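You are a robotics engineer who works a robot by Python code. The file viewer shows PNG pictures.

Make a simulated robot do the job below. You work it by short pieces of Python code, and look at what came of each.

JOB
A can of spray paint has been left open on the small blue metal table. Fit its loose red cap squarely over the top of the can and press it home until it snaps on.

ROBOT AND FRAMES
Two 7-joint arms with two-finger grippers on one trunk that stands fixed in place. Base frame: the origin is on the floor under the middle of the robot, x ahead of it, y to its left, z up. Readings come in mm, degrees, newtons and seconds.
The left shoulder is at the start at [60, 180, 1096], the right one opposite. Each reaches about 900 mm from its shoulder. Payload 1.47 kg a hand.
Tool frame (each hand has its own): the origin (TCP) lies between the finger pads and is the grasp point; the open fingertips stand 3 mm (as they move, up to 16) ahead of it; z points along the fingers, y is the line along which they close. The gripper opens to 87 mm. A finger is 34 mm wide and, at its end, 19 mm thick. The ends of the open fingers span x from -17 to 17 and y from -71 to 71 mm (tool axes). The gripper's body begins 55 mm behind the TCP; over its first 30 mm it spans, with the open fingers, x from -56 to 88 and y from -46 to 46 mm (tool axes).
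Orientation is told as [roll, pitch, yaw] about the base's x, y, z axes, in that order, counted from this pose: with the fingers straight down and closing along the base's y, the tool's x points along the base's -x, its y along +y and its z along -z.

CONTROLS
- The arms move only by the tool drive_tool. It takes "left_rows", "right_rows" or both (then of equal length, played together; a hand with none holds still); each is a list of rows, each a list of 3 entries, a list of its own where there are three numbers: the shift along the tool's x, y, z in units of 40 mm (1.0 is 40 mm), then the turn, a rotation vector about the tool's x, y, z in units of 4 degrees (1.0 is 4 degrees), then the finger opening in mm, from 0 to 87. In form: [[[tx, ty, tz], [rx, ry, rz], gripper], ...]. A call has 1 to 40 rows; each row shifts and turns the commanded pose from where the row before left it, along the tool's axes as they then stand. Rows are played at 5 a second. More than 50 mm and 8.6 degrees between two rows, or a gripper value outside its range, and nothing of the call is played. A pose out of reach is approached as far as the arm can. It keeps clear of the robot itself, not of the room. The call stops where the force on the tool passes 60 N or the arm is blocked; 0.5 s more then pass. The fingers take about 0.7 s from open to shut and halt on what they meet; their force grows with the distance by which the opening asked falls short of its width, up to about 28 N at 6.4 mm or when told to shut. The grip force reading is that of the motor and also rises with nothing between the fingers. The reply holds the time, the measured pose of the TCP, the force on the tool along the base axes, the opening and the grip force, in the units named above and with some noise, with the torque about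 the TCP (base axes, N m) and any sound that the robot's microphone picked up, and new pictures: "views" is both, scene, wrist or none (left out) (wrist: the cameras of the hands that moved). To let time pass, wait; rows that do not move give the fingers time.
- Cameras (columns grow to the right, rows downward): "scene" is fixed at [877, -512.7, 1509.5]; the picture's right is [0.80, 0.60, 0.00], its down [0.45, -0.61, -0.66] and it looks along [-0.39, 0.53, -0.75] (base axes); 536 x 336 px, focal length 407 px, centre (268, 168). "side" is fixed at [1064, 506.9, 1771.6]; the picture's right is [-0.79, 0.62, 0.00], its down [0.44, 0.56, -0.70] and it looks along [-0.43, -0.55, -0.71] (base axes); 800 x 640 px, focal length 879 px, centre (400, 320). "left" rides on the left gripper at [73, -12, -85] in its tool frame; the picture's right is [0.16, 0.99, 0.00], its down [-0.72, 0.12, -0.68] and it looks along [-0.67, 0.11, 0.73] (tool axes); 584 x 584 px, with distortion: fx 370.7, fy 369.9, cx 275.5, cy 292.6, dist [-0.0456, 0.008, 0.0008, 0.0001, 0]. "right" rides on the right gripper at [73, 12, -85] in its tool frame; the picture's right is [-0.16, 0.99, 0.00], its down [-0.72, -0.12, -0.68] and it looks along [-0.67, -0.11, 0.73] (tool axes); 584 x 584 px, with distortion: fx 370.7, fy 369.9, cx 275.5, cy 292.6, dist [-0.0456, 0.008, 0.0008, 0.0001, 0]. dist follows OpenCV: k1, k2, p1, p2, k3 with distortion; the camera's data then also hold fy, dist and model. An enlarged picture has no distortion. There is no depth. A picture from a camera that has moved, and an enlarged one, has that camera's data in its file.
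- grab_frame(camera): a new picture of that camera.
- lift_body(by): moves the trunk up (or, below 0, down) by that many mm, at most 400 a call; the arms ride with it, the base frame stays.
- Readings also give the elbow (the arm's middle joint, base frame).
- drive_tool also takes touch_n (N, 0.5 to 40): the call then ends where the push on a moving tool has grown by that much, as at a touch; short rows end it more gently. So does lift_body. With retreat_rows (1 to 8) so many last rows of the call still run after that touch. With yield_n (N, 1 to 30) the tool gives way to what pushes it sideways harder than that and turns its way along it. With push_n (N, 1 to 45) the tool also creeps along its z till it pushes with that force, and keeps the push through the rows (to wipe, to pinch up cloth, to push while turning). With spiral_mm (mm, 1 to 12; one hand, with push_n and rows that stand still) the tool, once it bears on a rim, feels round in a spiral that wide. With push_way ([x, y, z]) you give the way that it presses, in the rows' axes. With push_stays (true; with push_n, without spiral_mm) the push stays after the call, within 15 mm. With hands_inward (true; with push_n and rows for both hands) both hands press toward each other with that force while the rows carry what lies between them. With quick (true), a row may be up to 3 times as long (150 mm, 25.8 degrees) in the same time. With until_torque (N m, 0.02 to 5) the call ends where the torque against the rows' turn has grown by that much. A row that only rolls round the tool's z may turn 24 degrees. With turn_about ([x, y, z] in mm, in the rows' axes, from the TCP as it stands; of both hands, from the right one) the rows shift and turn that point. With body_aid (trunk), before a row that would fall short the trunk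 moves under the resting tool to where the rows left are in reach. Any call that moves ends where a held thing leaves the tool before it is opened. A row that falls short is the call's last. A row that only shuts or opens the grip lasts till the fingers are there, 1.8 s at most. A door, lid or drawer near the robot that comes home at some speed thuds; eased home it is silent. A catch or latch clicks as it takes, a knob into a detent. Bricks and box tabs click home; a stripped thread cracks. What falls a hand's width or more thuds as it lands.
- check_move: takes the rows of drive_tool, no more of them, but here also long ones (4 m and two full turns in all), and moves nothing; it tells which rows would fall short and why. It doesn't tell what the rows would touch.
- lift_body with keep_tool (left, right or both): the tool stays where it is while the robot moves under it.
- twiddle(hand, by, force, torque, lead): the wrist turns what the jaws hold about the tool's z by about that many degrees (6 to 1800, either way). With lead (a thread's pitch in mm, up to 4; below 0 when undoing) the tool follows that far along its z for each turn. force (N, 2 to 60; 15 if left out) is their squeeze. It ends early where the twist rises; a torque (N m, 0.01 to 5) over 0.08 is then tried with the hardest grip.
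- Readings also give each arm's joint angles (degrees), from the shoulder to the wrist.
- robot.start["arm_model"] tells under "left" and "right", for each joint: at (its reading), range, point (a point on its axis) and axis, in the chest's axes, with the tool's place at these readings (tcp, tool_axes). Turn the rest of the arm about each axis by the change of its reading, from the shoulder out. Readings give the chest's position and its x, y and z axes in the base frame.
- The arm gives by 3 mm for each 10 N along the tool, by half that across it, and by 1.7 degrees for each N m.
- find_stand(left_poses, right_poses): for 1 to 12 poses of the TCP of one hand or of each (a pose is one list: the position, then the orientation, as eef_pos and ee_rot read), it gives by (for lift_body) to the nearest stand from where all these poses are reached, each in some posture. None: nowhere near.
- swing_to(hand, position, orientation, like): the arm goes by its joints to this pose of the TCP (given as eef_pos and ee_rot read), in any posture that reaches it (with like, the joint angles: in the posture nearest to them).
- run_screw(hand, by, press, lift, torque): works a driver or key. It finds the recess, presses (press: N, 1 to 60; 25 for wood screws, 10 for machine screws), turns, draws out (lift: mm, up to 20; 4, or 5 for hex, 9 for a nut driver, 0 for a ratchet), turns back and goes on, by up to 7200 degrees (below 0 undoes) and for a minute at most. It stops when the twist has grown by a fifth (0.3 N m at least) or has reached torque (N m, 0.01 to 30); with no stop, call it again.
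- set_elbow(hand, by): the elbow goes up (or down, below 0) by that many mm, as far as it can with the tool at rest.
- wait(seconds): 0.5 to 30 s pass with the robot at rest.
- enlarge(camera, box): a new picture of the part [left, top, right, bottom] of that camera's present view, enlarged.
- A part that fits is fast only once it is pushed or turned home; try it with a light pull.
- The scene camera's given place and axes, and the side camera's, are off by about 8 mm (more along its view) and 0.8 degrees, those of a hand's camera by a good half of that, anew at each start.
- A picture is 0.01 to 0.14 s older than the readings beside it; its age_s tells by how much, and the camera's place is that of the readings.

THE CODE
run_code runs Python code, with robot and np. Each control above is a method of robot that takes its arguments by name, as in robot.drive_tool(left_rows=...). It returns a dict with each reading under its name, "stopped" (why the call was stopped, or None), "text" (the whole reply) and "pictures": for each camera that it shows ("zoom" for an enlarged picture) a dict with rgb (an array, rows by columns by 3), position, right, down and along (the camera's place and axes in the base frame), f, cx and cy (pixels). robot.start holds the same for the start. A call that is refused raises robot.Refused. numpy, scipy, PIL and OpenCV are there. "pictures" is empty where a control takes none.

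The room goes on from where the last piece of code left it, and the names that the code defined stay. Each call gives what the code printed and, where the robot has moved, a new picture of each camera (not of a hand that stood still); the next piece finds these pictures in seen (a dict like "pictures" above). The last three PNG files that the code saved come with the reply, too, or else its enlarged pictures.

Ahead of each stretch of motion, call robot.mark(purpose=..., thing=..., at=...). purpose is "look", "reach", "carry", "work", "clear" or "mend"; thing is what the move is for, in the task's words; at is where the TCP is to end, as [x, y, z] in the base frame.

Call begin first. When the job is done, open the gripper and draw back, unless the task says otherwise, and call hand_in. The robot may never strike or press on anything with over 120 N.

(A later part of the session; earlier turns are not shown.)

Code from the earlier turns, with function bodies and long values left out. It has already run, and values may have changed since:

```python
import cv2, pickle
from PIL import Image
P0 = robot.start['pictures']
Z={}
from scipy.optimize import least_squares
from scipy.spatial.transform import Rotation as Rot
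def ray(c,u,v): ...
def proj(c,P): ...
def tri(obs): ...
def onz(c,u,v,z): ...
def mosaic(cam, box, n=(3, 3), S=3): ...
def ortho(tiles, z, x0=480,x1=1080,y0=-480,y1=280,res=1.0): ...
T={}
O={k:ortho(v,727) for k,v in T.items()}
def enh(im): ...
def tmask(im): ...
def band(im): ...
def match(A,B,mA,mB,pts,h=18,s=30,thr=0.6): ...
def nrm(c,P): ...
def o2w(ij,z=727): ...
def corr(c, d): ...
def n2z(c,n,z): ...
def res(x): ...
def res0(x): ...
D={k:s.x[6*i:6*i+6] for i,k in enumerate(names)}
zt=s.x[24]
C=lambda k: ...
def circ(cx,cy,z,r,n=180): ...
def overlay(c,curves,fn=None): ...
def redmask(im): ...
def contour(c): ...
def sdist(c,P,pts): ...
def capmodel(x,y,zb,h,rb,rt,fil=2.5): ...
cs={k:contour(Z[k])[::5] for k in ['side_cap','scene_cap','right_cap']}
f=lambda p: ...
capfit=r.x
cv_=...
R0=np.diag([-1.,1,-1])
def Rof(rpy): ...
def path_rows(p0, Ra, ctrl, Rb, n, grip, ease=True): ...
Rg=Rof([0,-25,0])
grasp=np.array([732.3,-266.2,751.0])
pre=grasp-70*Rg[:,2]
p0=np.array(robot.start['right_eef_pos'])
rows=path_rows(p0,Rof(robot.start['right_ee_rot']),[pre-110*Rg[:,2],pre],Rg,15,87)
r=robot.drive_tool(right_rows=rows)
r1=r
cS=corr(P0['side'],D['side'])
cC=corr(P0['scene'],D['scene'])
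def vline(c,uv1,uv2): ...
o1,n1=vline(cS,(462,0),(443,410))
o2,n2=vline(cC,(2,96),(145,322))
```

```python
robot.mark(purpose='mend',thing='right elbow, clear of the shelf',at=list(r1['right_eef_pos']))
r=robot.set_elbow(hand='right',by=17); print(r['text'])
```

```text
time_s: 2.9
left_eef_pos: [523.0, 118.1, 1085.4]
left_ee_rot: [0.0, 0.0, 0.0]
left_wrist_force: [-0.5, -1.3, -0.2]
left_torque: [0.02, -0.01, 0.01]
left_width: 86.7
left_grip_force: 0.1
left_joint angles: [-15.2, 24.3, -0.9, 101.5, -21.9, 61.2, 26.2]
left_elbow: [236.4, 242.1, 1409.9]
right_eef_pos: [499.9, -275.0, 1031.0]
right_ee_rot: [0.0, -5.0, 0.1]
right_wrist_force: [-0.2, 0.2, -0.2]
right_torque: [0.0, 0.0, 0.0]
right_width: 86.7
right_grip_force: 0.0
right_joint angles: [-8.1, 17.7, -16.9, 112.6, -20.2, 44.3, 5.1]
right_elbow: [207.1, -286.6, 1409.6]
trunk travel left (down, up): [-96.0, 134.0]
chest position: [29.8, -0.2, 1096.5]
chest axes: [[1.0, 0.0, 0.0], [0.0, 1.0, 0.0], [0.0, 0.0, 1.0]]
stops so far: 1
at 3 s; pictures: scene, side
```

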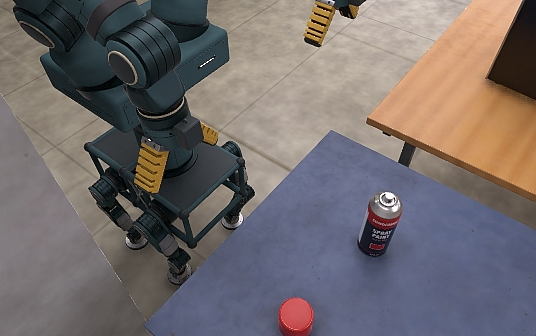

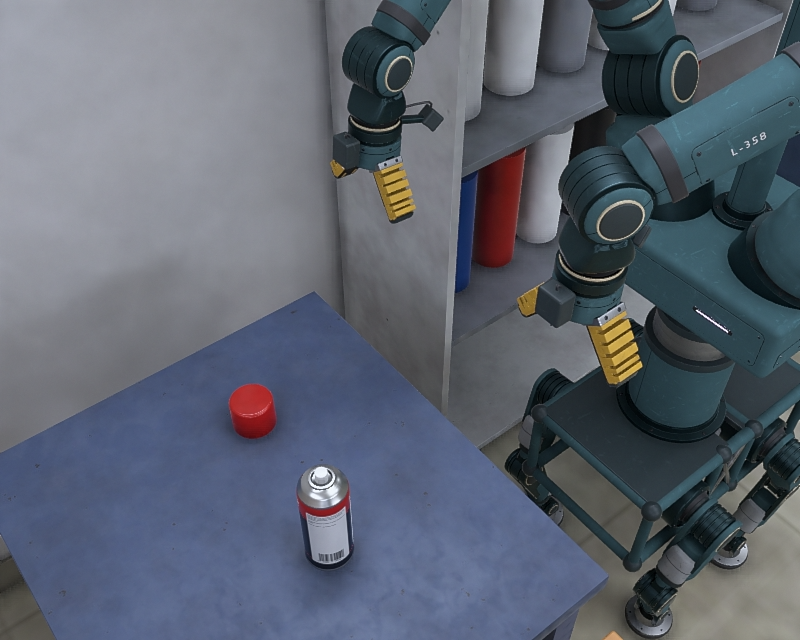

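```python
AM=robot.start['arm_model']['right']; chest=np.array([29.9,-0.1,1096.6])
def fk(q):
    Rm=np.eye(3); t=np.zeros(3); Ps=[];As=[]
    for qi,q0,p,a in zip(q,AM['at'],AM['point'],AM['axis']):
        p=np.array(p);a=np.array(a);a=a/np.linalg.norm(a)
        Ps.append(Rm@p+t+chest);As.append(Rm@a)
        Ri=Rot.from_rotvec(a*np.radians(qi-q0)).as_matrix()
        t=Rm@(p-Ri@p)+t; Rm=Rm@Ri
    tcp=Rm@np.array(AM['tcp'])+t+chest; Rt=Rm@np.array(AM['tool_axes']).T
    J=np.array([np.r_[np.cross(a,tcp-p),a] for p,a in zip(Ps,As)]).T
    return tcp,Rt,J,Ps
def simrows(q,rows,show=True):
    q=np.array(q,float); p,Rt,_,_=fk(q)
    for row in rows:
        p=p+Rt@np.array(row[0])*40; Rt=Rt@Rot.from_rotvec(np.radians(np.array(row[1])*4)).as_matrix()
        for it in range(20):
            t,Rc,J,Ps=fk(q); e=np.r_[p-t,Rot.from_matrix(Rt@Rc.T).as_rotvec()]
            q+=0.4*np.degrees(np.linalg.pinv(J)@e)
        if show: print(t.round(0),q.round(1),'elbow',Ps[3].round(0),'fore',Ps[4].round(0))
    return q
simrows(AM['at'],rows[:5])
print()
p0=np.array(r['right_eef_pos'])
rows2=path_rows(p0,Rof(r['right_ee_rot']),[p0+[70,35,-45],pre-70*Rg[:,2],pre],Rg,13,87)
simrows(r['right_joint angles'],rows2)
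ck=robot.check_move(right_rows=rows2); print({k:v for k,v in ck.items()})
```

```text
[ 439. -278. 1078.] [ 14.1   7.1   9.8 117.6 -25.7  56.3  10.2] elbow [ 141. -315. 1427.] fore [ 250. -312. 1396.]
[ 449. -278. 1070.] [ 14.1   8.7   9.7 117.  -26.5  54.7  10.8] elbow [ 150. -316. 1424.] fore [ 259. -313. 1391.]
[ 464. -277. 1058.] [ 14.   11.3   9.5 115.8 -27.8  52.2  11.9] elbow [ 166. -318. 1418.] fore [ 274. -314. 1383.]
[ 485. -275. 1042.] [ 13.8  14.8   9.  114.2 -29.5  48.9  13.3] elbow [ 186. -321. 1410.] fore [ 293. -315. 1371.]
[ 510. -274. 1022.] [ 13.5  19.    8.4 111.9 -31.7  45.1  15. ] elbow [ 211. -322. 1398.] fore [ 316. -316. 1356.]

[ 503. -273. 1029.] [ -8.1  18.3 -16.8 112.3 -20.2  43.8   5.3] elbow [ 208. -285. 1414.] fore [ 313. -288. 1370.]
[ 513. -269. 1022.] [ -8.1  19.9 -16.7 111.5 -20.   42.2   5.7] elbow [ 218. -282. 1410.] fore [ 322. -285. 1365.]
[ 529. -264. 1010.] [ -7.8  22.7 -16.4 110.  -19.8  39.7   6.1] elbow [ 233. -278. 1404.] fore [ 337. -280. 1356.]
[ 550. -260.  993.] [ -7.2  26.4 -16.1 107.8 -19.5  36.3   6.4] elbow [ 254. -273. 1393.] fore [ 356. -275. 1343.]
[ 574. -257.  972.] [ -6.   30.7 -15.7 105.  -19.1  32.5   6.3] elbow [ 277. -269. 1378.] fore [ 378. -271. 1325.]
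[ 599. -257.  947.] [ -4.5  35.4 -15.2 101.7 -18.7  28.6   6.1] elbow [ 300. -266. 1359.] fore [ 400. -269. 1303.]
[ 624. -258.  921.] [ -2.8  40.3 -14.6  97.9 -18.5  24.7   5.8] elbow [ 323. -264. 1336.] fore [ 421. -268. 1279.]
[ 647. -260.  895.] [ -0.9  45.1 -14.   94.  -18.3  21.2   5.4] elbow [ 343. -263. 1312.] fore [ 440. -268. 1253.]
[ 668. -262.  870.] [  0.8  49.5 -13.4  90.1 -18.2  18.3   5. ] elbow [ 360. -263. 1288.] fore [ 456. -269. 1227.]
[ 683. -264.  848.] [  2.2  53.3 -12.9  86.7 -18.2  15.8   4.8] elbow [ 373. -263. 1267.] fore [ 468. -270. 1205.]
[ 694. -266.  830.] [  3.2  56.2 -12.6  84.1 -18.2  14.    4.6] elbow [ 382. -263. 1249.] fore [ 477. -270. 1187.]
[ 700. -266.  819.] [  3.8  58.  -12.5  82.5 -18.2  12.7   4.6] elbow [ 387. -263. 1238.] fore [ 481. -270. 1175.]
[ 702. -266.  815.] [  4.   58.6 -12.5  82.  -18.2  12.3   4.6] elbow [ 388. -263. 1235.] fore [ 483. -270. 1171.]
{'stopped': None, 'text': 'every row is in reach', 'every row is in reach': '', 'pictures': {}}
at 3 s; pictures: scene, side
```

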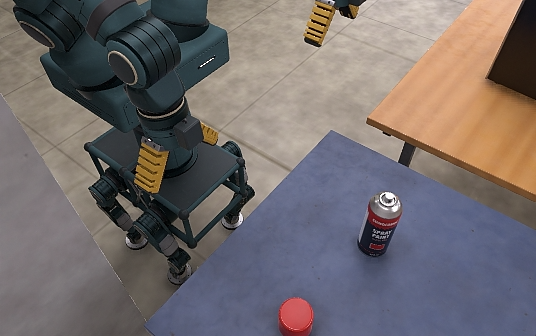

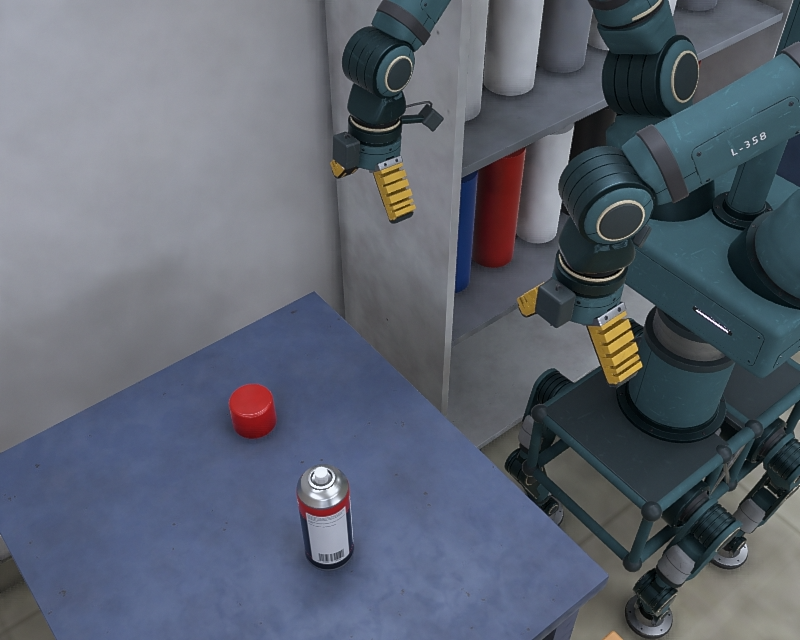

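```python
T['right1']=mosaic('right',[90,0,584,380],(3,2)); pose1=(np.array(r['right_eef_pos']),np.array(r['right_ee_rot']))
robot.mark(purpose='reach',thing='red cap',at=grasp.tolist())
r=robot.drive_tool(right_rows=rows2); print(r['text'], pre)
Image.fromarray(O['side'][::8,::8]).save('o.png')
```

```text
time_s: 6.0
left_eef_pos: [523.0, 118.0, 1085.5]
left_ee_rot: [0.0, 0.0, 0.0]
left_wrist_force: [0.2, 0.7, -0.6]
left_torque: [-0.02, -0.01, 0.0]
left_width: 86.7
left_grip_force: 0.1
left_joint angles: [-15.2, 24.3, -0.8, 101.5, -21.9, 61.2, 26.2]
left_elbow: [236.4, 242.1, 1409.9]
right_eef_pos: [701.4, -265.6, 814.1]
right_ee_rot: [0.3, -24.9, -0.1]
right_wrist_force: [0.6, -0.2, 0.2]
right_torque: [-0.02, 0.01, 0.03]
right_width: 86.7
right_grip_force: 0.0
right_joint angles: [4.2, 58.6, -12.1, 82.1, -18.2, 12.4, 4.5]
right_elbow: [386.9, -263.9, 1234.6]
right joints allow a turn about the tool's z of: [240.0, -210.0]
trunk travel left (down, up): [-96.0, 134.0]
chest position: [29.8, -0.1, 1096.6]
chest axes: [[1.0, 0.0, 0.0], [0.0, 1.0, -0.0001], [0.0, 0.0001, 1.0]]
stops so far: 1 [ 702.72 -266.2   814.44]
at 6 s; pictures: scene, right, side, o.png
```

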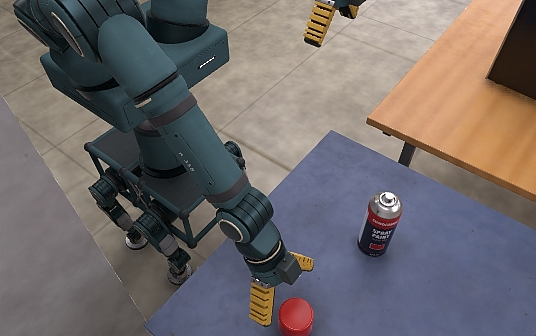

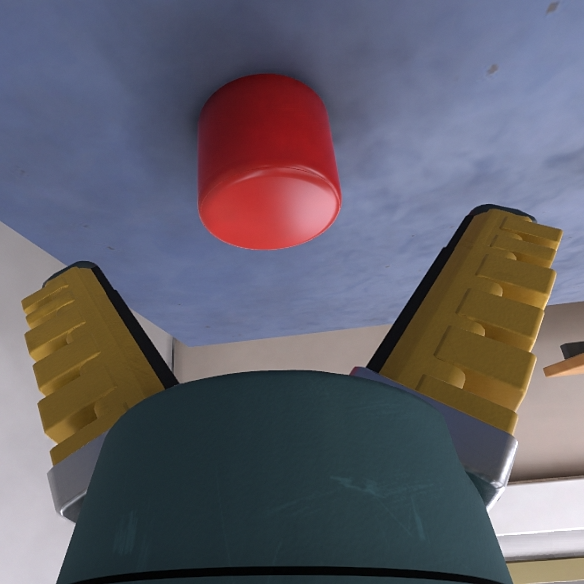

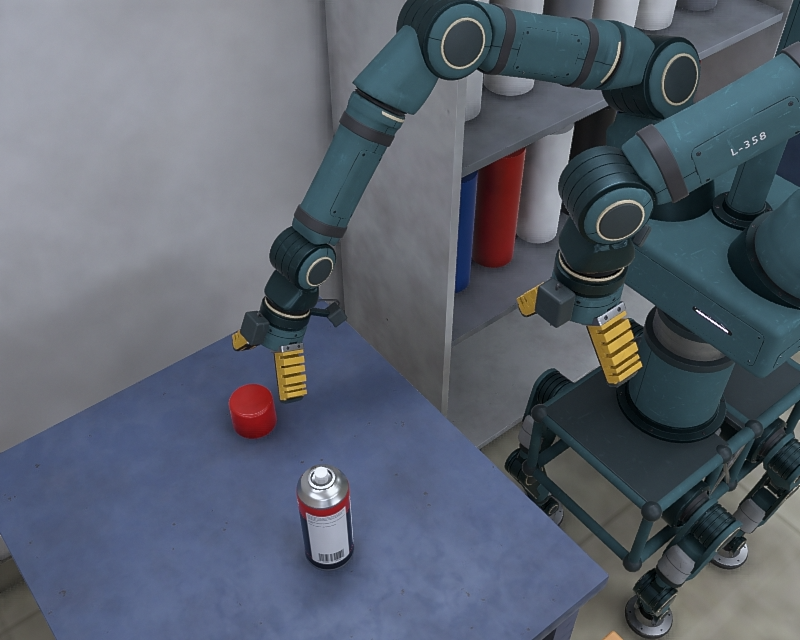

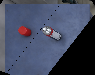

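```python
S2=dict(seen); r2=r
Z['right_cap2']=robot.enlarge(camera='right', box=[160,50,380,270])['pictures']['zoom']
Z['side_g2']=robot.enlarge(camera='side', box=[210,290,360,440])['pictures']['zoom']
Z['scene_g2']=robot.enlarge(camera='scene', box=[220,236,350,336])['pictures']['zoom']
k2=contour(Z['right_cap2'])[::5]
f=lambda p: sdist(C('right_cap2'),capmodel(*p,*capfit[3:]),k2)
q=least_squares(f,capfit[:3],loss='soft_l1',f_scale=0.3); print('corr',q.x,np.median(abs(q.fun)))
f=lambda p: sdist(Z['right_cap2'],capmodel(*p,*capfit[3:]),k2)
q=least_squares(f,capfit[:3],loss='soft_l1',f_scale=0.3); print('raw',q.x,np.median(abs(q.fun)))
def toolcurves(r):
    p=np.array(r['right_eef_pos']); Rt=Rof(r['right_ee_rot'])
    L=lambda a,b: p+(np.linspace(a,b,60))@Rt.T
    out=[L([0,0,-55],[0,0,70]),L([0,-71,0],[0,71,0])]
    for s in(-1,1):
        out+= [L([-17,s*71,3],[17,s*71,3]),L([-17,s*43.4,0],[17,s*43.4,0])]
    return out
overlay(corr(S2['right'],D['right']),toolcurves(r2)+[capmodel(*capfit)[:360]],'a.png')
overlay(C('side_g2'),toolcurves(r2),'b.png');overlay(C('scene_g2'),toolcurves(r2),'c.png')
```

```text
corr [ 735.78 -267.12  717.89] 0.052903197394211524
raw [ 737.08 -270.13  715.72] 0.05629558965930989
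at 6 s; pictures: a.png, b.png, c.png
```

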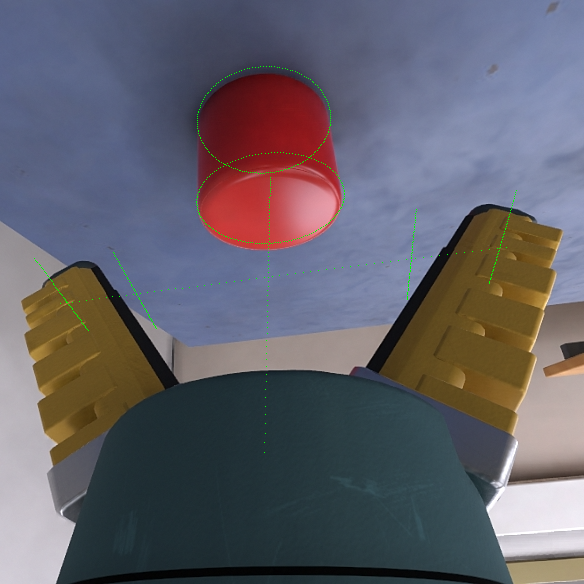

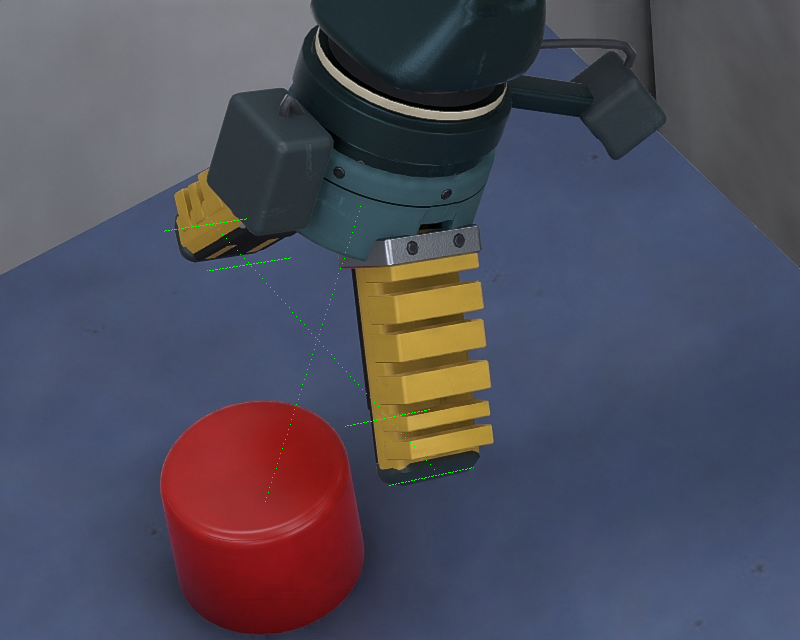

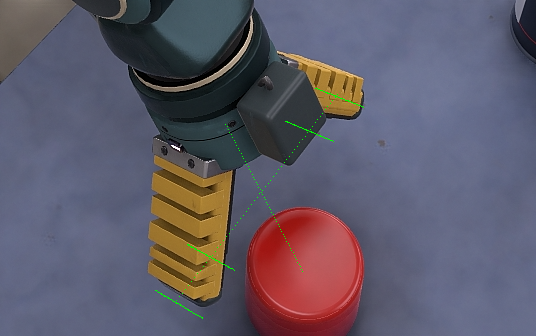

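```python
def to_tool(c,r):
    p=np.array(r['right_eef_pos']); Rt=Rof(r['right_ee_rot']); o=dict(c)
    o['position']=Rt.T@(c['position']-p)
    for k in('right','down','along'): o[k]=Rt.T@c[k]
    return o
ct=to_tool(corr(S2['right'],D['right']),r2); print(ct['position'])
for uv in [(470,213),(447,248),(369,364),(95,264),(114,291),(178,382)]:
    o,d=ray(ct,*uv); print(uv,[(o+d*(x-o[0])/d[0]).round(1) for x in (17,12,0,-12)])
a=robot.enlarge(camera='right', box=[340,180,584,424])['pictures']['zoom']
b=robot.enlarge(camera='right', box=[0,230,230,460])['pictures']['zoom']
c=robot.enlarge(camera='scene', box=[240,270,290,332])['pictures']['zoom']
```

```text
[ 72.83  14.15 -87.76]
(470, 213) [array([17. , 55.7, -4.9]), array([12. , 59.4,  2.6]), array([ 0. , 68.3, 20.4]), array([-12. ,  77.2,  38.2])]
(447, 248) [array([ 17. ,  45.4, -18. ]), array([ 12. ,  48.2, -11.7]), array([ 0. , 55. ,  3.3]), array([-12. ,  61.7,  18.3])]
(369, 364) [array([ 17. ,  21.9, -48. ]), array([ 12. ,  22.6, -44.4]), array([  0. ,  24.3, -35.9]), array([-12. ,  25.9, -27.3])]
(95, 264) [array([ 17. , -47.4,  -4.8]), array([ 12. , -52.9,   2.7]), array([  0. , -66.1,  20.5]), array([-12. , -79.3,  38.3])]
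(114, 291) [array([ 17. , -36.8, -18.2]), array([ 12. , -41.4, -11.9]), array([  0. , -52.4,   3. ]), array([-12. , -63.3,  18. ])]
(178, 382) [array([ 17. , -13.6, -47.9]), array([ 12. , -16.1, -44.3]), array([  0. , -22.1, -35.8]), array([-12. , -28.1, -27.2])]
at 6 s; pictures: 060_zoom.png, 061_zoom.png, 062_zoom.png
```

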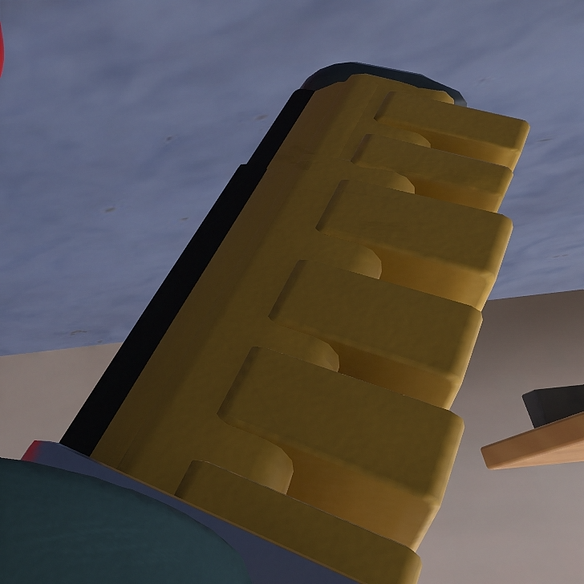

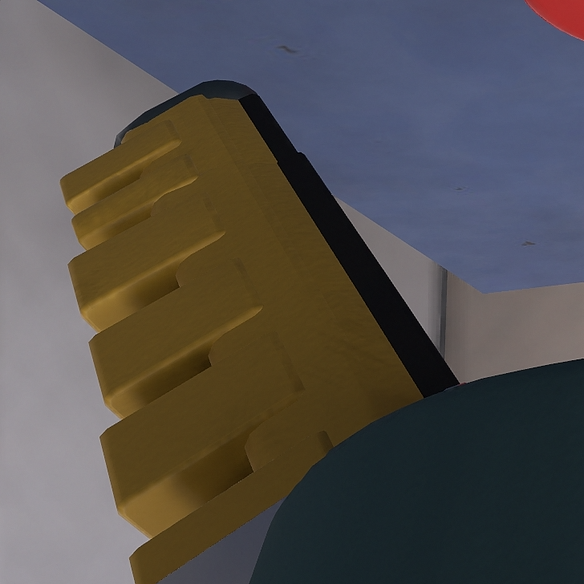

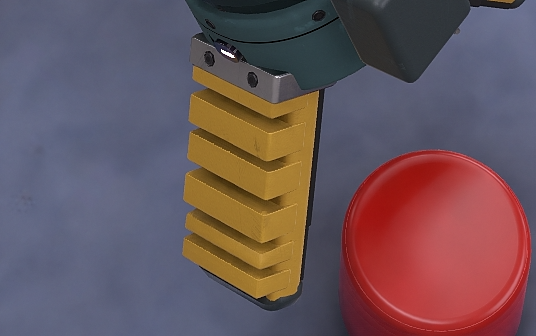

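```python
grasp=np.array([734.5,-269.0,757.5])
p0=np.array(r['right_eef_pos'])
rows=path_rows(p0,Rg,[grasp],Rg,6,87)
zero=lambda g:[[0,0,0],[0,0,0],g]
rows+=[zero(76),zero(68),zero(60),zero(50),zero(45),zero(45)]
robot.mark(purpose='reach',thing='red cap',at=grasp.tolist())
r=robot.drive_tool(right_rows=rows); print(r['text']); r3=r
Z['side_g3']=robot.enlarge(camera='side', box=[200,345,310,455])['pictures']['zoom']
Z['scene_g3']=robot.enlarge(camera='scene', box=[245,272,345,336])['pictures']['zoom']
```

```text
time_s: 9.4
left_eef_pos: [523.0, 117.9, 1085.4]
left_ee_rot: [0.0, 0.0, 0.0]
left_wrist_force: [-0.1, 0.0, -0.4]
left_mean force: [0.31, 0.11, 0.0]
left_torque: [0.01, 0.01, 0.0]
left_width: 86.7
left_grip_force: 0.1
left_joint angles: [-15.2, 24.3, -0.8, 101.5, -21.9, 61.2, 26.2]
left_elbow: [236.4, 242.1, 1409.9]
right_eef_pos: [734.9, -270.3, 758.4]
right_ee_rot: [-0.1, -25.0, 0.0]
right_wrist_force: [-0.7, 0.4, 0.0]
right_mean force: [-0.06, 0.04, 0.06]
right_torque: [-0.01, 0.01, -0.02]
right_width: 66.1
right_grip_force: 25.1
right_joint angles: [8.0, 69.3, -9.9, 68.0, -18.1, 15.2, 2.7]
right_elbow: [409.7, -262.4, 1164.6]
right joints allow a turn about the tool's z of: [230.0, -210.0]
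trunk travel left (down, up): [-96.0, 134.0]
chest position: [29.8, -0.2, 1096.5]
chest axes: [[1.0, 0.0, 0.0], [0.0, 1.0, 0.0], [0.0, 0.0, 1.0]]
stops so far: 1
at 9 s; pictures: scene, right, side, 064_zoom.png, 065_zoom.png
```

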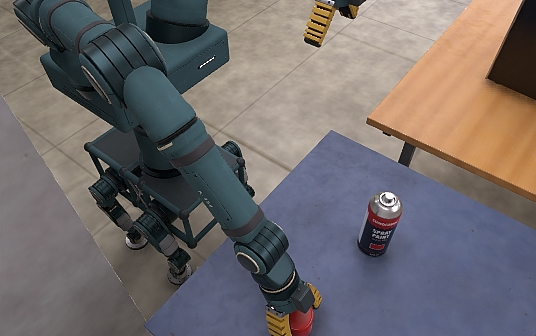

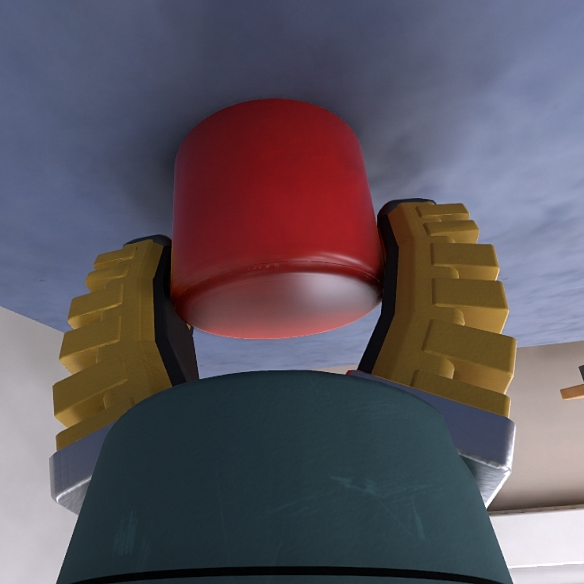

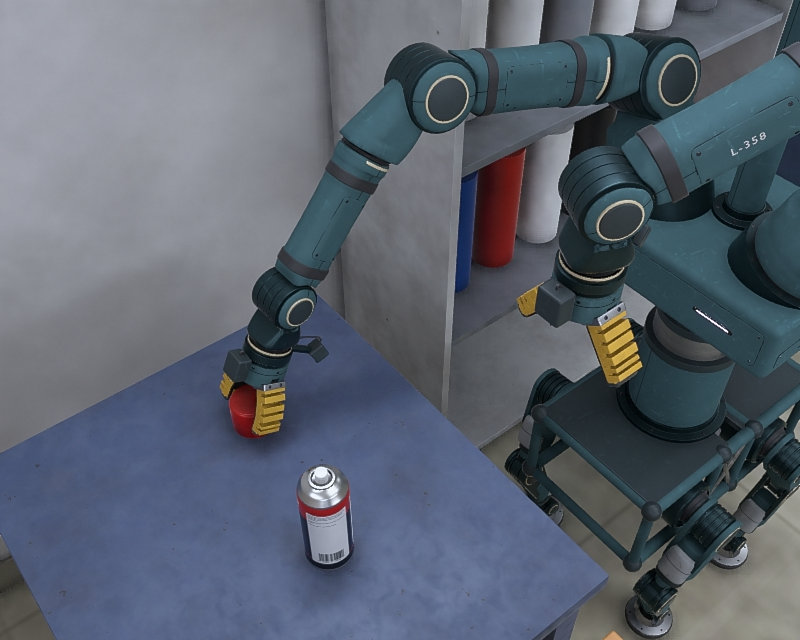

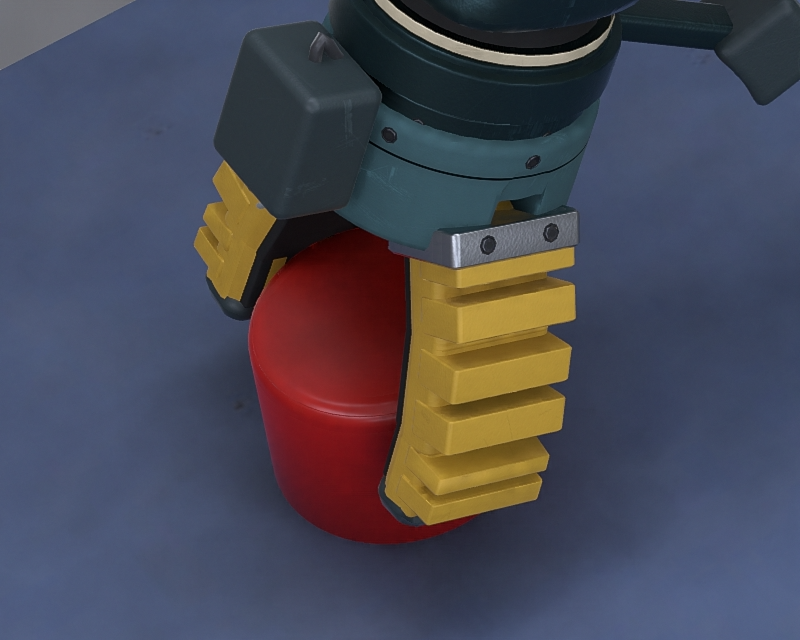

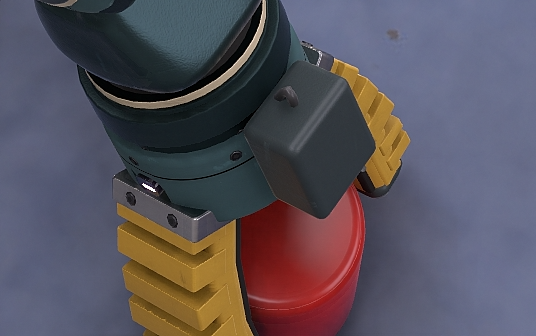

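```python
S3=dict(seen)
Z['right_g3']=robot.enlarge(camera='right', box=[140,80,420,360])['pictures']['zoom']
base=capmodel(0,0,0,*capfit[3:])
def cappose(p): return base@Rot.from_rotvec(np.radians([p[3],p[4],0])).as_matrix().T+p[:3]
def redmask(im):
    f=im.astype(float); return ((f[...,0]>1.35*f[...,1]+5)&(f[...,0]>0.9*f[...,2])&(f[...,1]<1.25*f[...,2]+8)).astype(np.uint8)
def contours(c,minarea=300):
    m=redmask(c['rgb']); cs,_=cv2.findContours(m,cv2.RETR_EXTERNAL,cv2.CHAIN_APPROX_NONE)
    k=np.vstack([x[:,0] for x in cs if cv2.contourArea(x)>minarea]).astype(float); h,w=m.shape
    return k[(k[:,0]>2)&(k[:,0]<w-3)&(k[:,1]>2)&(k[:,1]<h-3)]+0.5
def fitcap(cams,p0,gates=(5,2.5,1.2,0.6,0.4),fixtilt=None):
    p=np.array(p0,float); ks=[contours(c)[::3] for c in cams]
    for g in gates:
        sel=[k[abs(sdist(c,cappose(p),k))<g] for c,k in zip(cams,ks)]
        f=lambda p: np.concatenate([sdist(c,cappose(p),k) for c,k in zip(cams,sel)]+([(p[3:]-fixtilt)*300] if fixtilt is not None else []))
        q=least_squares(f,p,loss='cauchy',f_scale=g/4); p=q.x
    return p,[len(k) for k in sel],round(float(np.median(abs(q.fun))),3)
h2=fitcap([C('right_cap2')],[735.8,-267,718,0,0]); print('before, hand',h2)
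h3=fitcap([C('right_g3')],[735.8,-267,718,0,0]); print('hand',h3)
f3=fitcap([C('side_g3'),C('scene_g3')],[732.4,-266.2,718.6,0,0]); print('fixed',f3)
tcp3=np.array(r3['right_eef_pos']); off=tcp3-f3[0][:3]; print(off)
canxy=np.array([766.0,-23.3])
hover=np.r_[canxy,908]+off
rows4=path_rows(tcp3,Rg,[tcp3+[0,0,150],hover+[-15,-150,45],hover],Rg,15,45)
simrows(r3['right_joint angles'],rows4); print(hover, robot.check_move(right_rows=rows4)['text'])
overlay(C('right_g3'),[cappose(h3[0])[:360]],'a.png');
```

```text
before, hand (array([ 735.69, -267.14,  717.92,   -0.06,    0.18]), [433], 0.049)
hand (array([ 734.75, -267.09,  718.59,   -0.2 ,    0.28]), [429], 0.051)
fixed (array([ 732.05, -265.83,  719.28,    0.24,    0.28]), [164, 49], 0.087)
[ 2.85 -4.47 39.12]
[ 735. -271.  762.] [  7.8  68.8  -9.9  68.4 -18.1  15.4   2.7] elbow [ 408. -264. 1169.] fore [ 506. -273. 1111.]
[ 735. -270.  774.] [  7.4  67.3 -10.   69.4 -18.1  15.9   2.8] elbow [ 406. -264. 1179.] fore [ 504. -273. 1121.]
[ 735. -269.  794.] [  6.5  65.  -10.1  70.8 -18.   16.9   3. ] elbow [ 402. -264. 1194.] fore [ 501. -272. 1138.]
[ 736. -265.  819.] [  5.1  62.2 -10.3  72.4 -17.8  18.5   3.5] elbow [ 397. -261. 1213.] fore [ 498. -269. 1160.]
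[ 737. -257.  850.] [  3.1  59.2 -10.7  73.6 -17.7  20.7   4.3] elbow [ 391. -256. 1233.] fore [ 493. -262. 1184.]
[ 740. -242.  882.] [  0.3  56.6 -11.3  74.3 -17.5  23.4   5.7] elbow [ 384. -247. 1253.] fore [ 489. -250. 1209.]
[ 744. -219.  913.] [ -3.2  54.7 -12.2  74.1 -17.3  26.4   7.8] elbow [ 378. -232. 1269.] fore [ 485. -233. 1230.]
[ 749. -189.  937.] [ -7.2  54.2 -13.2  72.9 -17.2  29.3  10.6] elbow [ 375. -214. 1279.] fore [ 484. -209. 1246.]
[ 754. -155.  952.] [-11.   55.1 -14.2  70.9 -17.1  31.7  13.6] elbow [ 375. -192. 1282.] fore [ 485. -182. 1253.]
[ 758. -120.  958.] [-14.4  56.9 -14.9  68.4 -17.   33.7  16.6] elbow [ 377. -170. 1279.] fore [ 487. -156. 1254.]
[762. -88. 958.] [-17.   59.3 -15.5  65.7 -16.9  35.2  19.2] elbow [ 380. -151. 1272.] fore [ 490. -131. 1249.]
[765. -63. 955.] [-18.9  61.6 -15.9  63.1 -16.8  36.4  21.2] elbow [ 382. -135. 1264.] fore [ 492. -111. 1243.]
[767. -44. 951.] [-20.2  63.6 -16.1  60.9 -16.7  37.3  22.7] elbow [ 384. -123. 1256.] fore [ 494.  -97. 1236.]
[769. -32. 948.] [-20.9  64.9 -16.2  59.5 -16.6  37.8  23.5] elbow [ 386. -115. 1250.] fore [ 495.  -88. 1231.]
[769. -28. 946.] [-21.1  65.3 -16.3  59.  -16.6  38.   23.8] elbow [ 386. -113. 1248.] fore [ 495.  -84. 1230.]
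[768.85 -27.77 947.12] every row is in reach
at 9 s; pictures: scene, side, a.png
```

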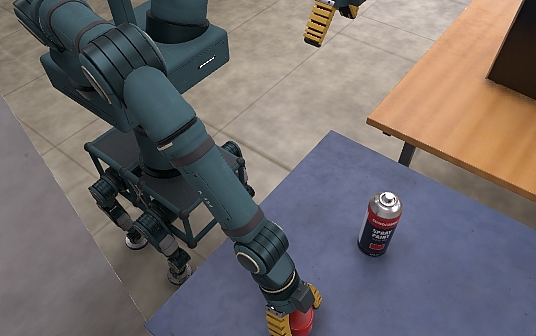

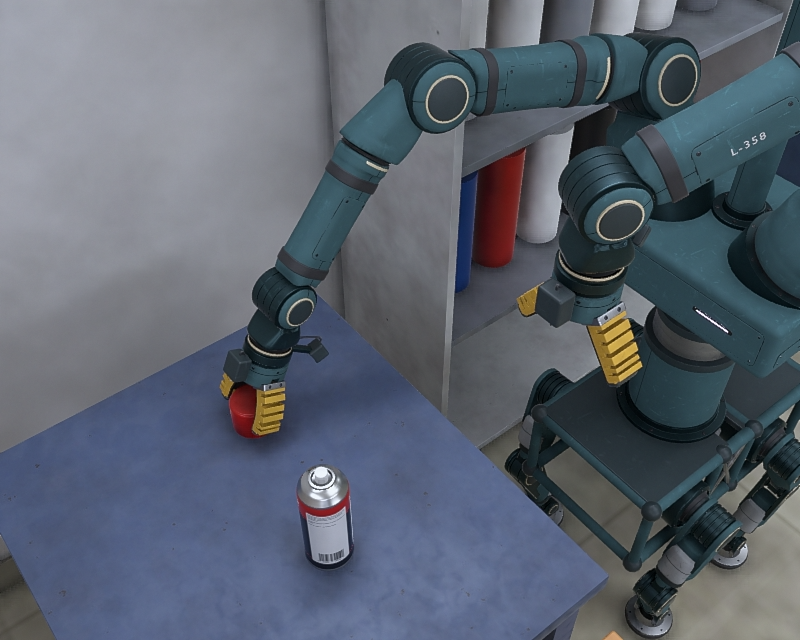

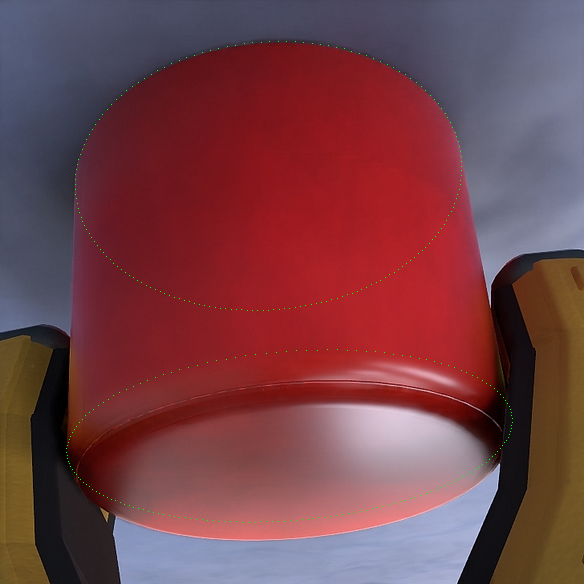

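```python
robot.mark(purpose='carry',thing='red cap',at=hover.tolist())
r=robot.drive_tool(right_rows=rows4); print(r['text']); r4=r
Z['side_g4']=robot.enlarge(camera='side', box=[260,400,380,520])['pictures']['zoom']
Z['scene_g4']=robot.enlarge(camera='scene', box=[355,155,425,225])['pictures']['zoom']
Z['right_g4']=robot.enlarge(camera='right', box=[100,0,460,360])['pictures']['zoom']
```

```text
time_s: 12.8
left_eef_pos: [522.9, 117.9, 1085.5]
left_ee_rot: [0.0, 0.0, 0.0]
left_wrist_force: [-0.7, 0.0, 0.5]
left_torque: [0.0, 0.05, -0.04]
left_width: 86.7
left_grip_force: 0.1
left_joint angles: [-15.2, 24.3, -0.9, 101.5, -21.9, 61.2, 26.2]
left_elbow: [236.4, 242.1, 1409.9]
right_eef_pos: [769.1, -26.4, 947.8]
right_ee_rot: [-0.1, -25.0, 0.0]
right_wrist_force: [0.0, -0.4, -0.9]
right_torque: [-0.01, -0.01, -0.01]
right_width: 66.1
right_grip_force: 25.1
right_joint angles: [-21.4, 65.4, -16.7, 58.7, -15.9, 38.3, 23.4]
right_elbow: [384.2, -109.6, 1248.3]
right joints allow a turn about the tool's z of: [180.0, -220.0]
trunk travel left (down, up): [-96.0, 134.0]
chest position: [29.7, -0.2, 1096.5]
chest axes: [[1.0, 0.0, 0.0001], [0.0, 1.0, 0.0], [-0.0001, 0.0, 1.0]]
stops so far: 1
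at 13 s; pictures: scene, right, side, 071_zoom.png, 072_zoom.png, 073_zoom.png
```

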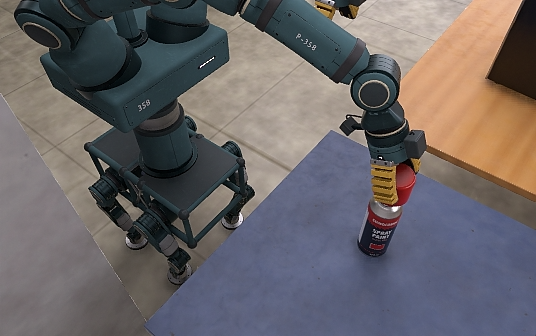

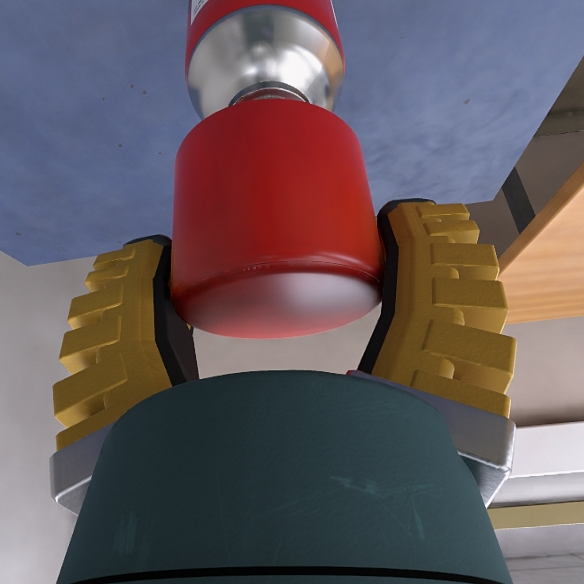

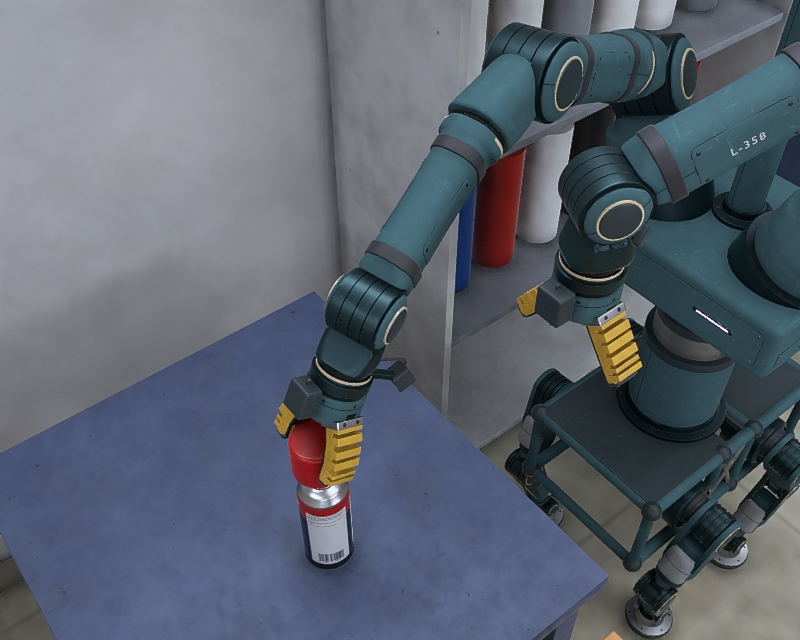

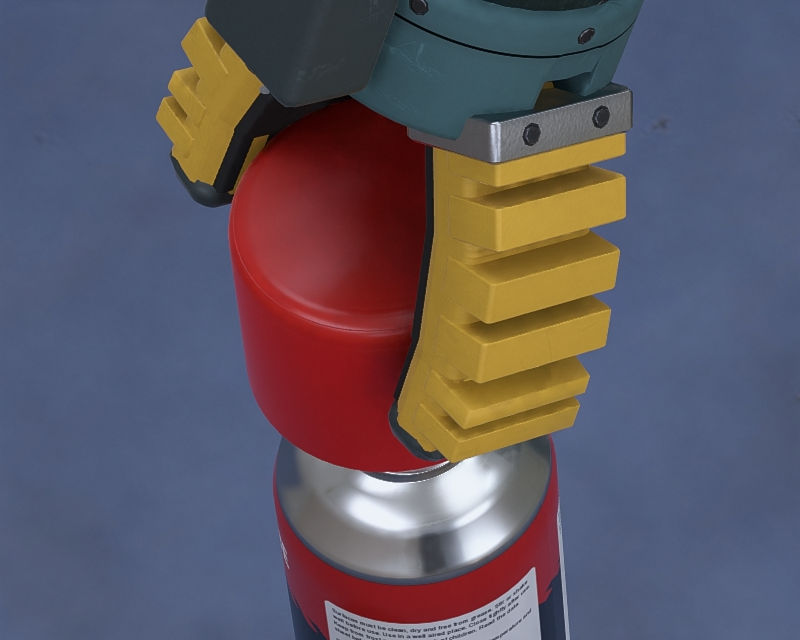

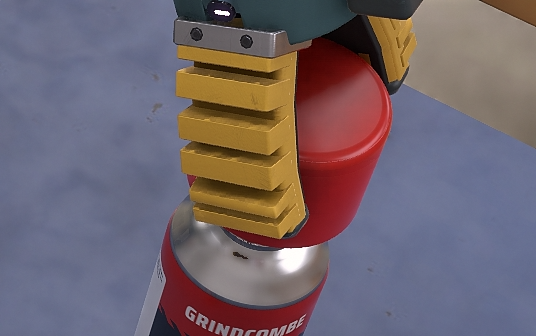

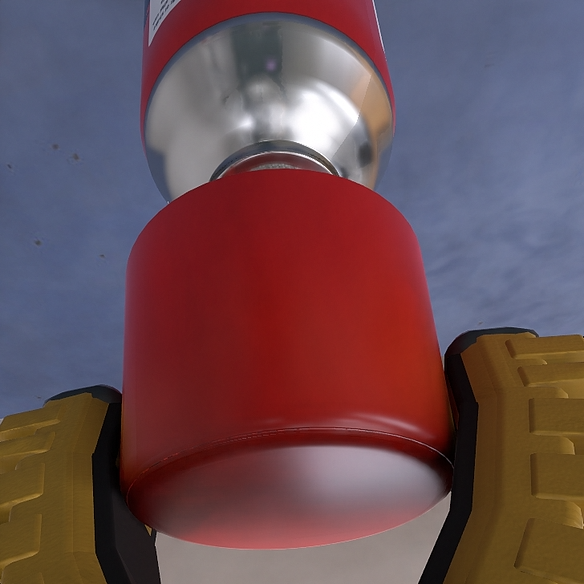

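```python
f4=fitcap([C('side_g4'),C('scene_g4')],[766,-22.5,908.5,0,0]); print('fixed',f4)
f4b=fitcap([C('side_g4'),C('scene_g4')],[766,-22.5,908.5,0,0],fixtilt=np.zeros(2)); print('fixed, level',f4b)
h4=fitcap([C('right_g4')],[769,-23.2,908,0,0]); print('hand',h4)
# the upper edge of the can's red band, as a circle
def edgepts(c,p,g):
    k=contours(c)[::2]; P=np.array([onz(c,u,v,p[2]) for u,v in k]); d=P[:,:2]-p[:2]; rr=np.linalg.norm(d,axis=1)
    tc=c['position'][:2]-p[:2]; tc/=np.linalg.norm(tc)
    return k[(abs(rr-p[3])<g)&(d@tc/rr>0.35)]
def fitring(cams,p0,fixr=None,gates=(3,1.5,0.7)):
    p=np.array(p0,float)
    for g in gates:
        sel=[edgepts(c,p,g) for c in cams]
        ns=[np.stack([(k[:,0]-c['cx'])/c['f'],(k[:,1]-c['cy'])/c['f']],1) for c,k in zip(cams,sel)]
        f=lambda p: np.concatenate([np.linalg.norm(n2z(c,n,p[2])[:,:2]-p[:2],axis=1)-p[3] for c,n in zip(cams,ns)]+([[(p[3]-fixr)*100]] if fixr else []))
        q=least_squares(f,p,loss='soft_l1',f_scale=g/5); p=q.x
    return p,[len(k) for k in sel],round(float(np.median(abs(q.fun))),3)
g0=fitring([C('side_can'),C('scene_can')],[766,-23.3,864,32]); print('band fixed',g0)
g1=fitring([C('side_g4'),C('scene_g4')],g0[0]); print('band fixed now',g1)
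g2=fitring([C('right_g4')],[768.5,-24.5,863,g0[0][3]],fixr=g0[0][3]); print('band hand',g2)
overlay(C('right_g4'),[cappose(h4[0])[:180],circ(*g2[0]),circ(g2[0][0],g2[0][1],g2[0][2]+884.2-g0[0][2],16)],'a.png')
overlay(C('side_g4'),[cappose(f4[0])[:360],circ(*g0[0])],'b.png')
overlay(C('scene_g4'),[cappose(f4[0])[:360],circ(*g0[0])],'c.png');
```

```text
fixed (array([766.59, -24.98, 908.37,  -0.03,   0.24]), [179, 100], 0.08)
fixed, level (array([766.69, -24.95, 908.43,   0.  ,   0.  ]), [179, 98], 0.091)
hand (array([769.15, -23.84, 908.37,   0.27,   0.13]), [328], 0.072)
band fixed (array([766.06, -23.36, 863.31,  31.08]), [132, 62], 0.073)
band fixed now (array([766.07, -23.37, 863.34,  31.09]), [142, 82], 0.064)
band hand (array([768.12, -22.47, 864.17,  31.08]), [166], 0.043)
at 13 s; pictures: a.png, b.png, c.png
```

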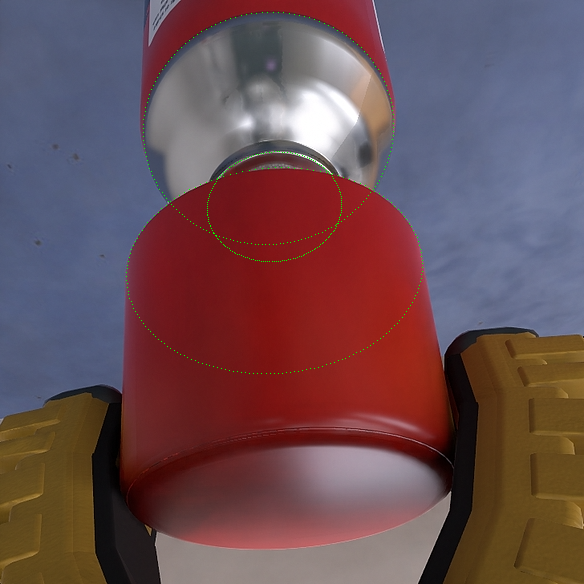

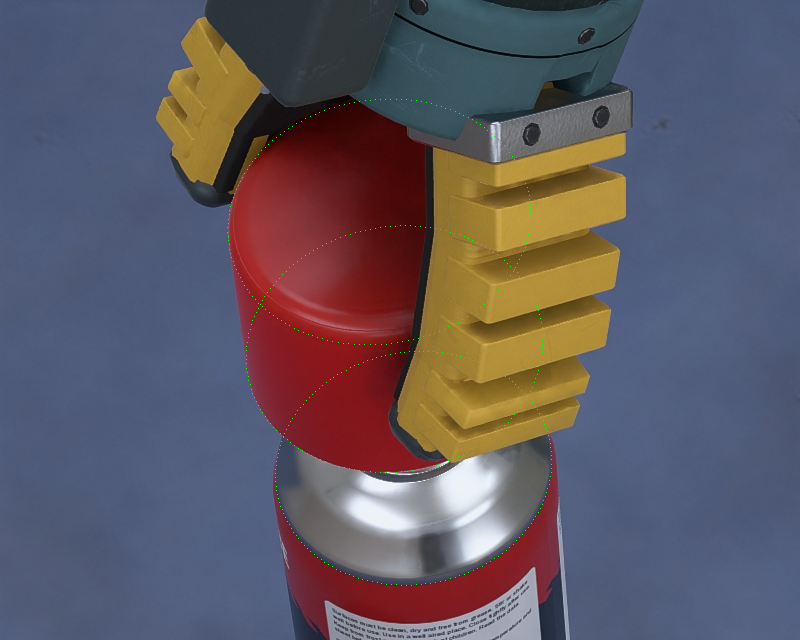

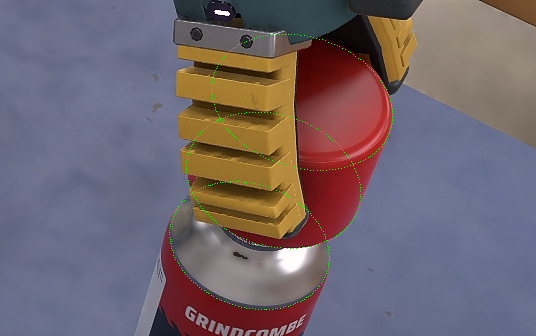

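```python
def wrow(d,g=45): return [(Rg.T@np.array(d,float)/40).tolist(),[0,0,0],g]
tcp4=np.array(r4['right_eef_pos'])
rows=[wrow([-0.7/3,1.5/3,-5])]*3+[wrow([0,0,-5])]*4+[wrow([0,0,-3])]
robot.mark(purpose='carry',thing='red cap',at=(tcp4+[-0.7,1.5,-38]).tolist())
r=robot.drive_tool(right_rows=rows,touch_n=4); r5=r
def brief(r): print('\n'.join(l for l in r['text'].split('\n') if not l.startswith(('left_','chest','trunk'))))
brief(r)
def measure(tag,r):
    Z['side_'+tag]=robot.enlarge(camera='side', box=[260,420,380,540])['pictures']['zoom']
    Z['scene_'+tag]=robot.enlarge(camera='scene', box=[352,165,422,235])['pictures']['zoom']
    Z['right_'+tag]=robot.enlarge(camera='right', box=[100,0,460,360])['pictures']['zoom']
    d=np.r_[np.array(r['right_eef_pos'])-tcp4,0,0]
    a=fitcap([C('side_'+tag),C('scene_'+tag)],f4[0]+d,gates=(2,1.2,0.6,0.4)); print('fixed',a,'off',a[0][:3]-g0[0][:3])
    b=fitcap([C('right_'+tag)],h4[0]+d,gates=(2,1.2,0.6,0.4)); print('hand',b,'slip',b[0]-h4[0]-d)
measure('g5',r)
```

```text
time_s: 14.7
right_eef_pos: [768.1, -25.9, 908.1]
right_ee_rot: [-0.1, -25.0, 0.0]
right_wrist_force: [-0.4, -0.8, 0.1]
right_torque: [0.03, 0.03, 0.02]
right_width: 66.1
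right_grip_force: 25.1
right_joint angles: [-20.7, 68.6, -17.1, 59.1, -16.1, 34.6, 24.3]
right_elbow: [393.8, -105.0, 1227.0]
right joints allow a turn about the tool's z of: [180.0, -220.0]
stops so far: 1
fixed (array([765.23, -22.96, 869.94,  -0.26,   0.23]), [152, 90], 0.066) off [-0.83  0.41  6.63]
hand (array([769.06, -21.83, 869.52,  -0.05,  -0.72]), [263], 0.07) slip [ 0.91  1.51  0.85 -0.32 -0.85]
at 15 s; pictures: scene, right, side, 076_zoom.png, 077_zoom.png, 078_zoom.png
```

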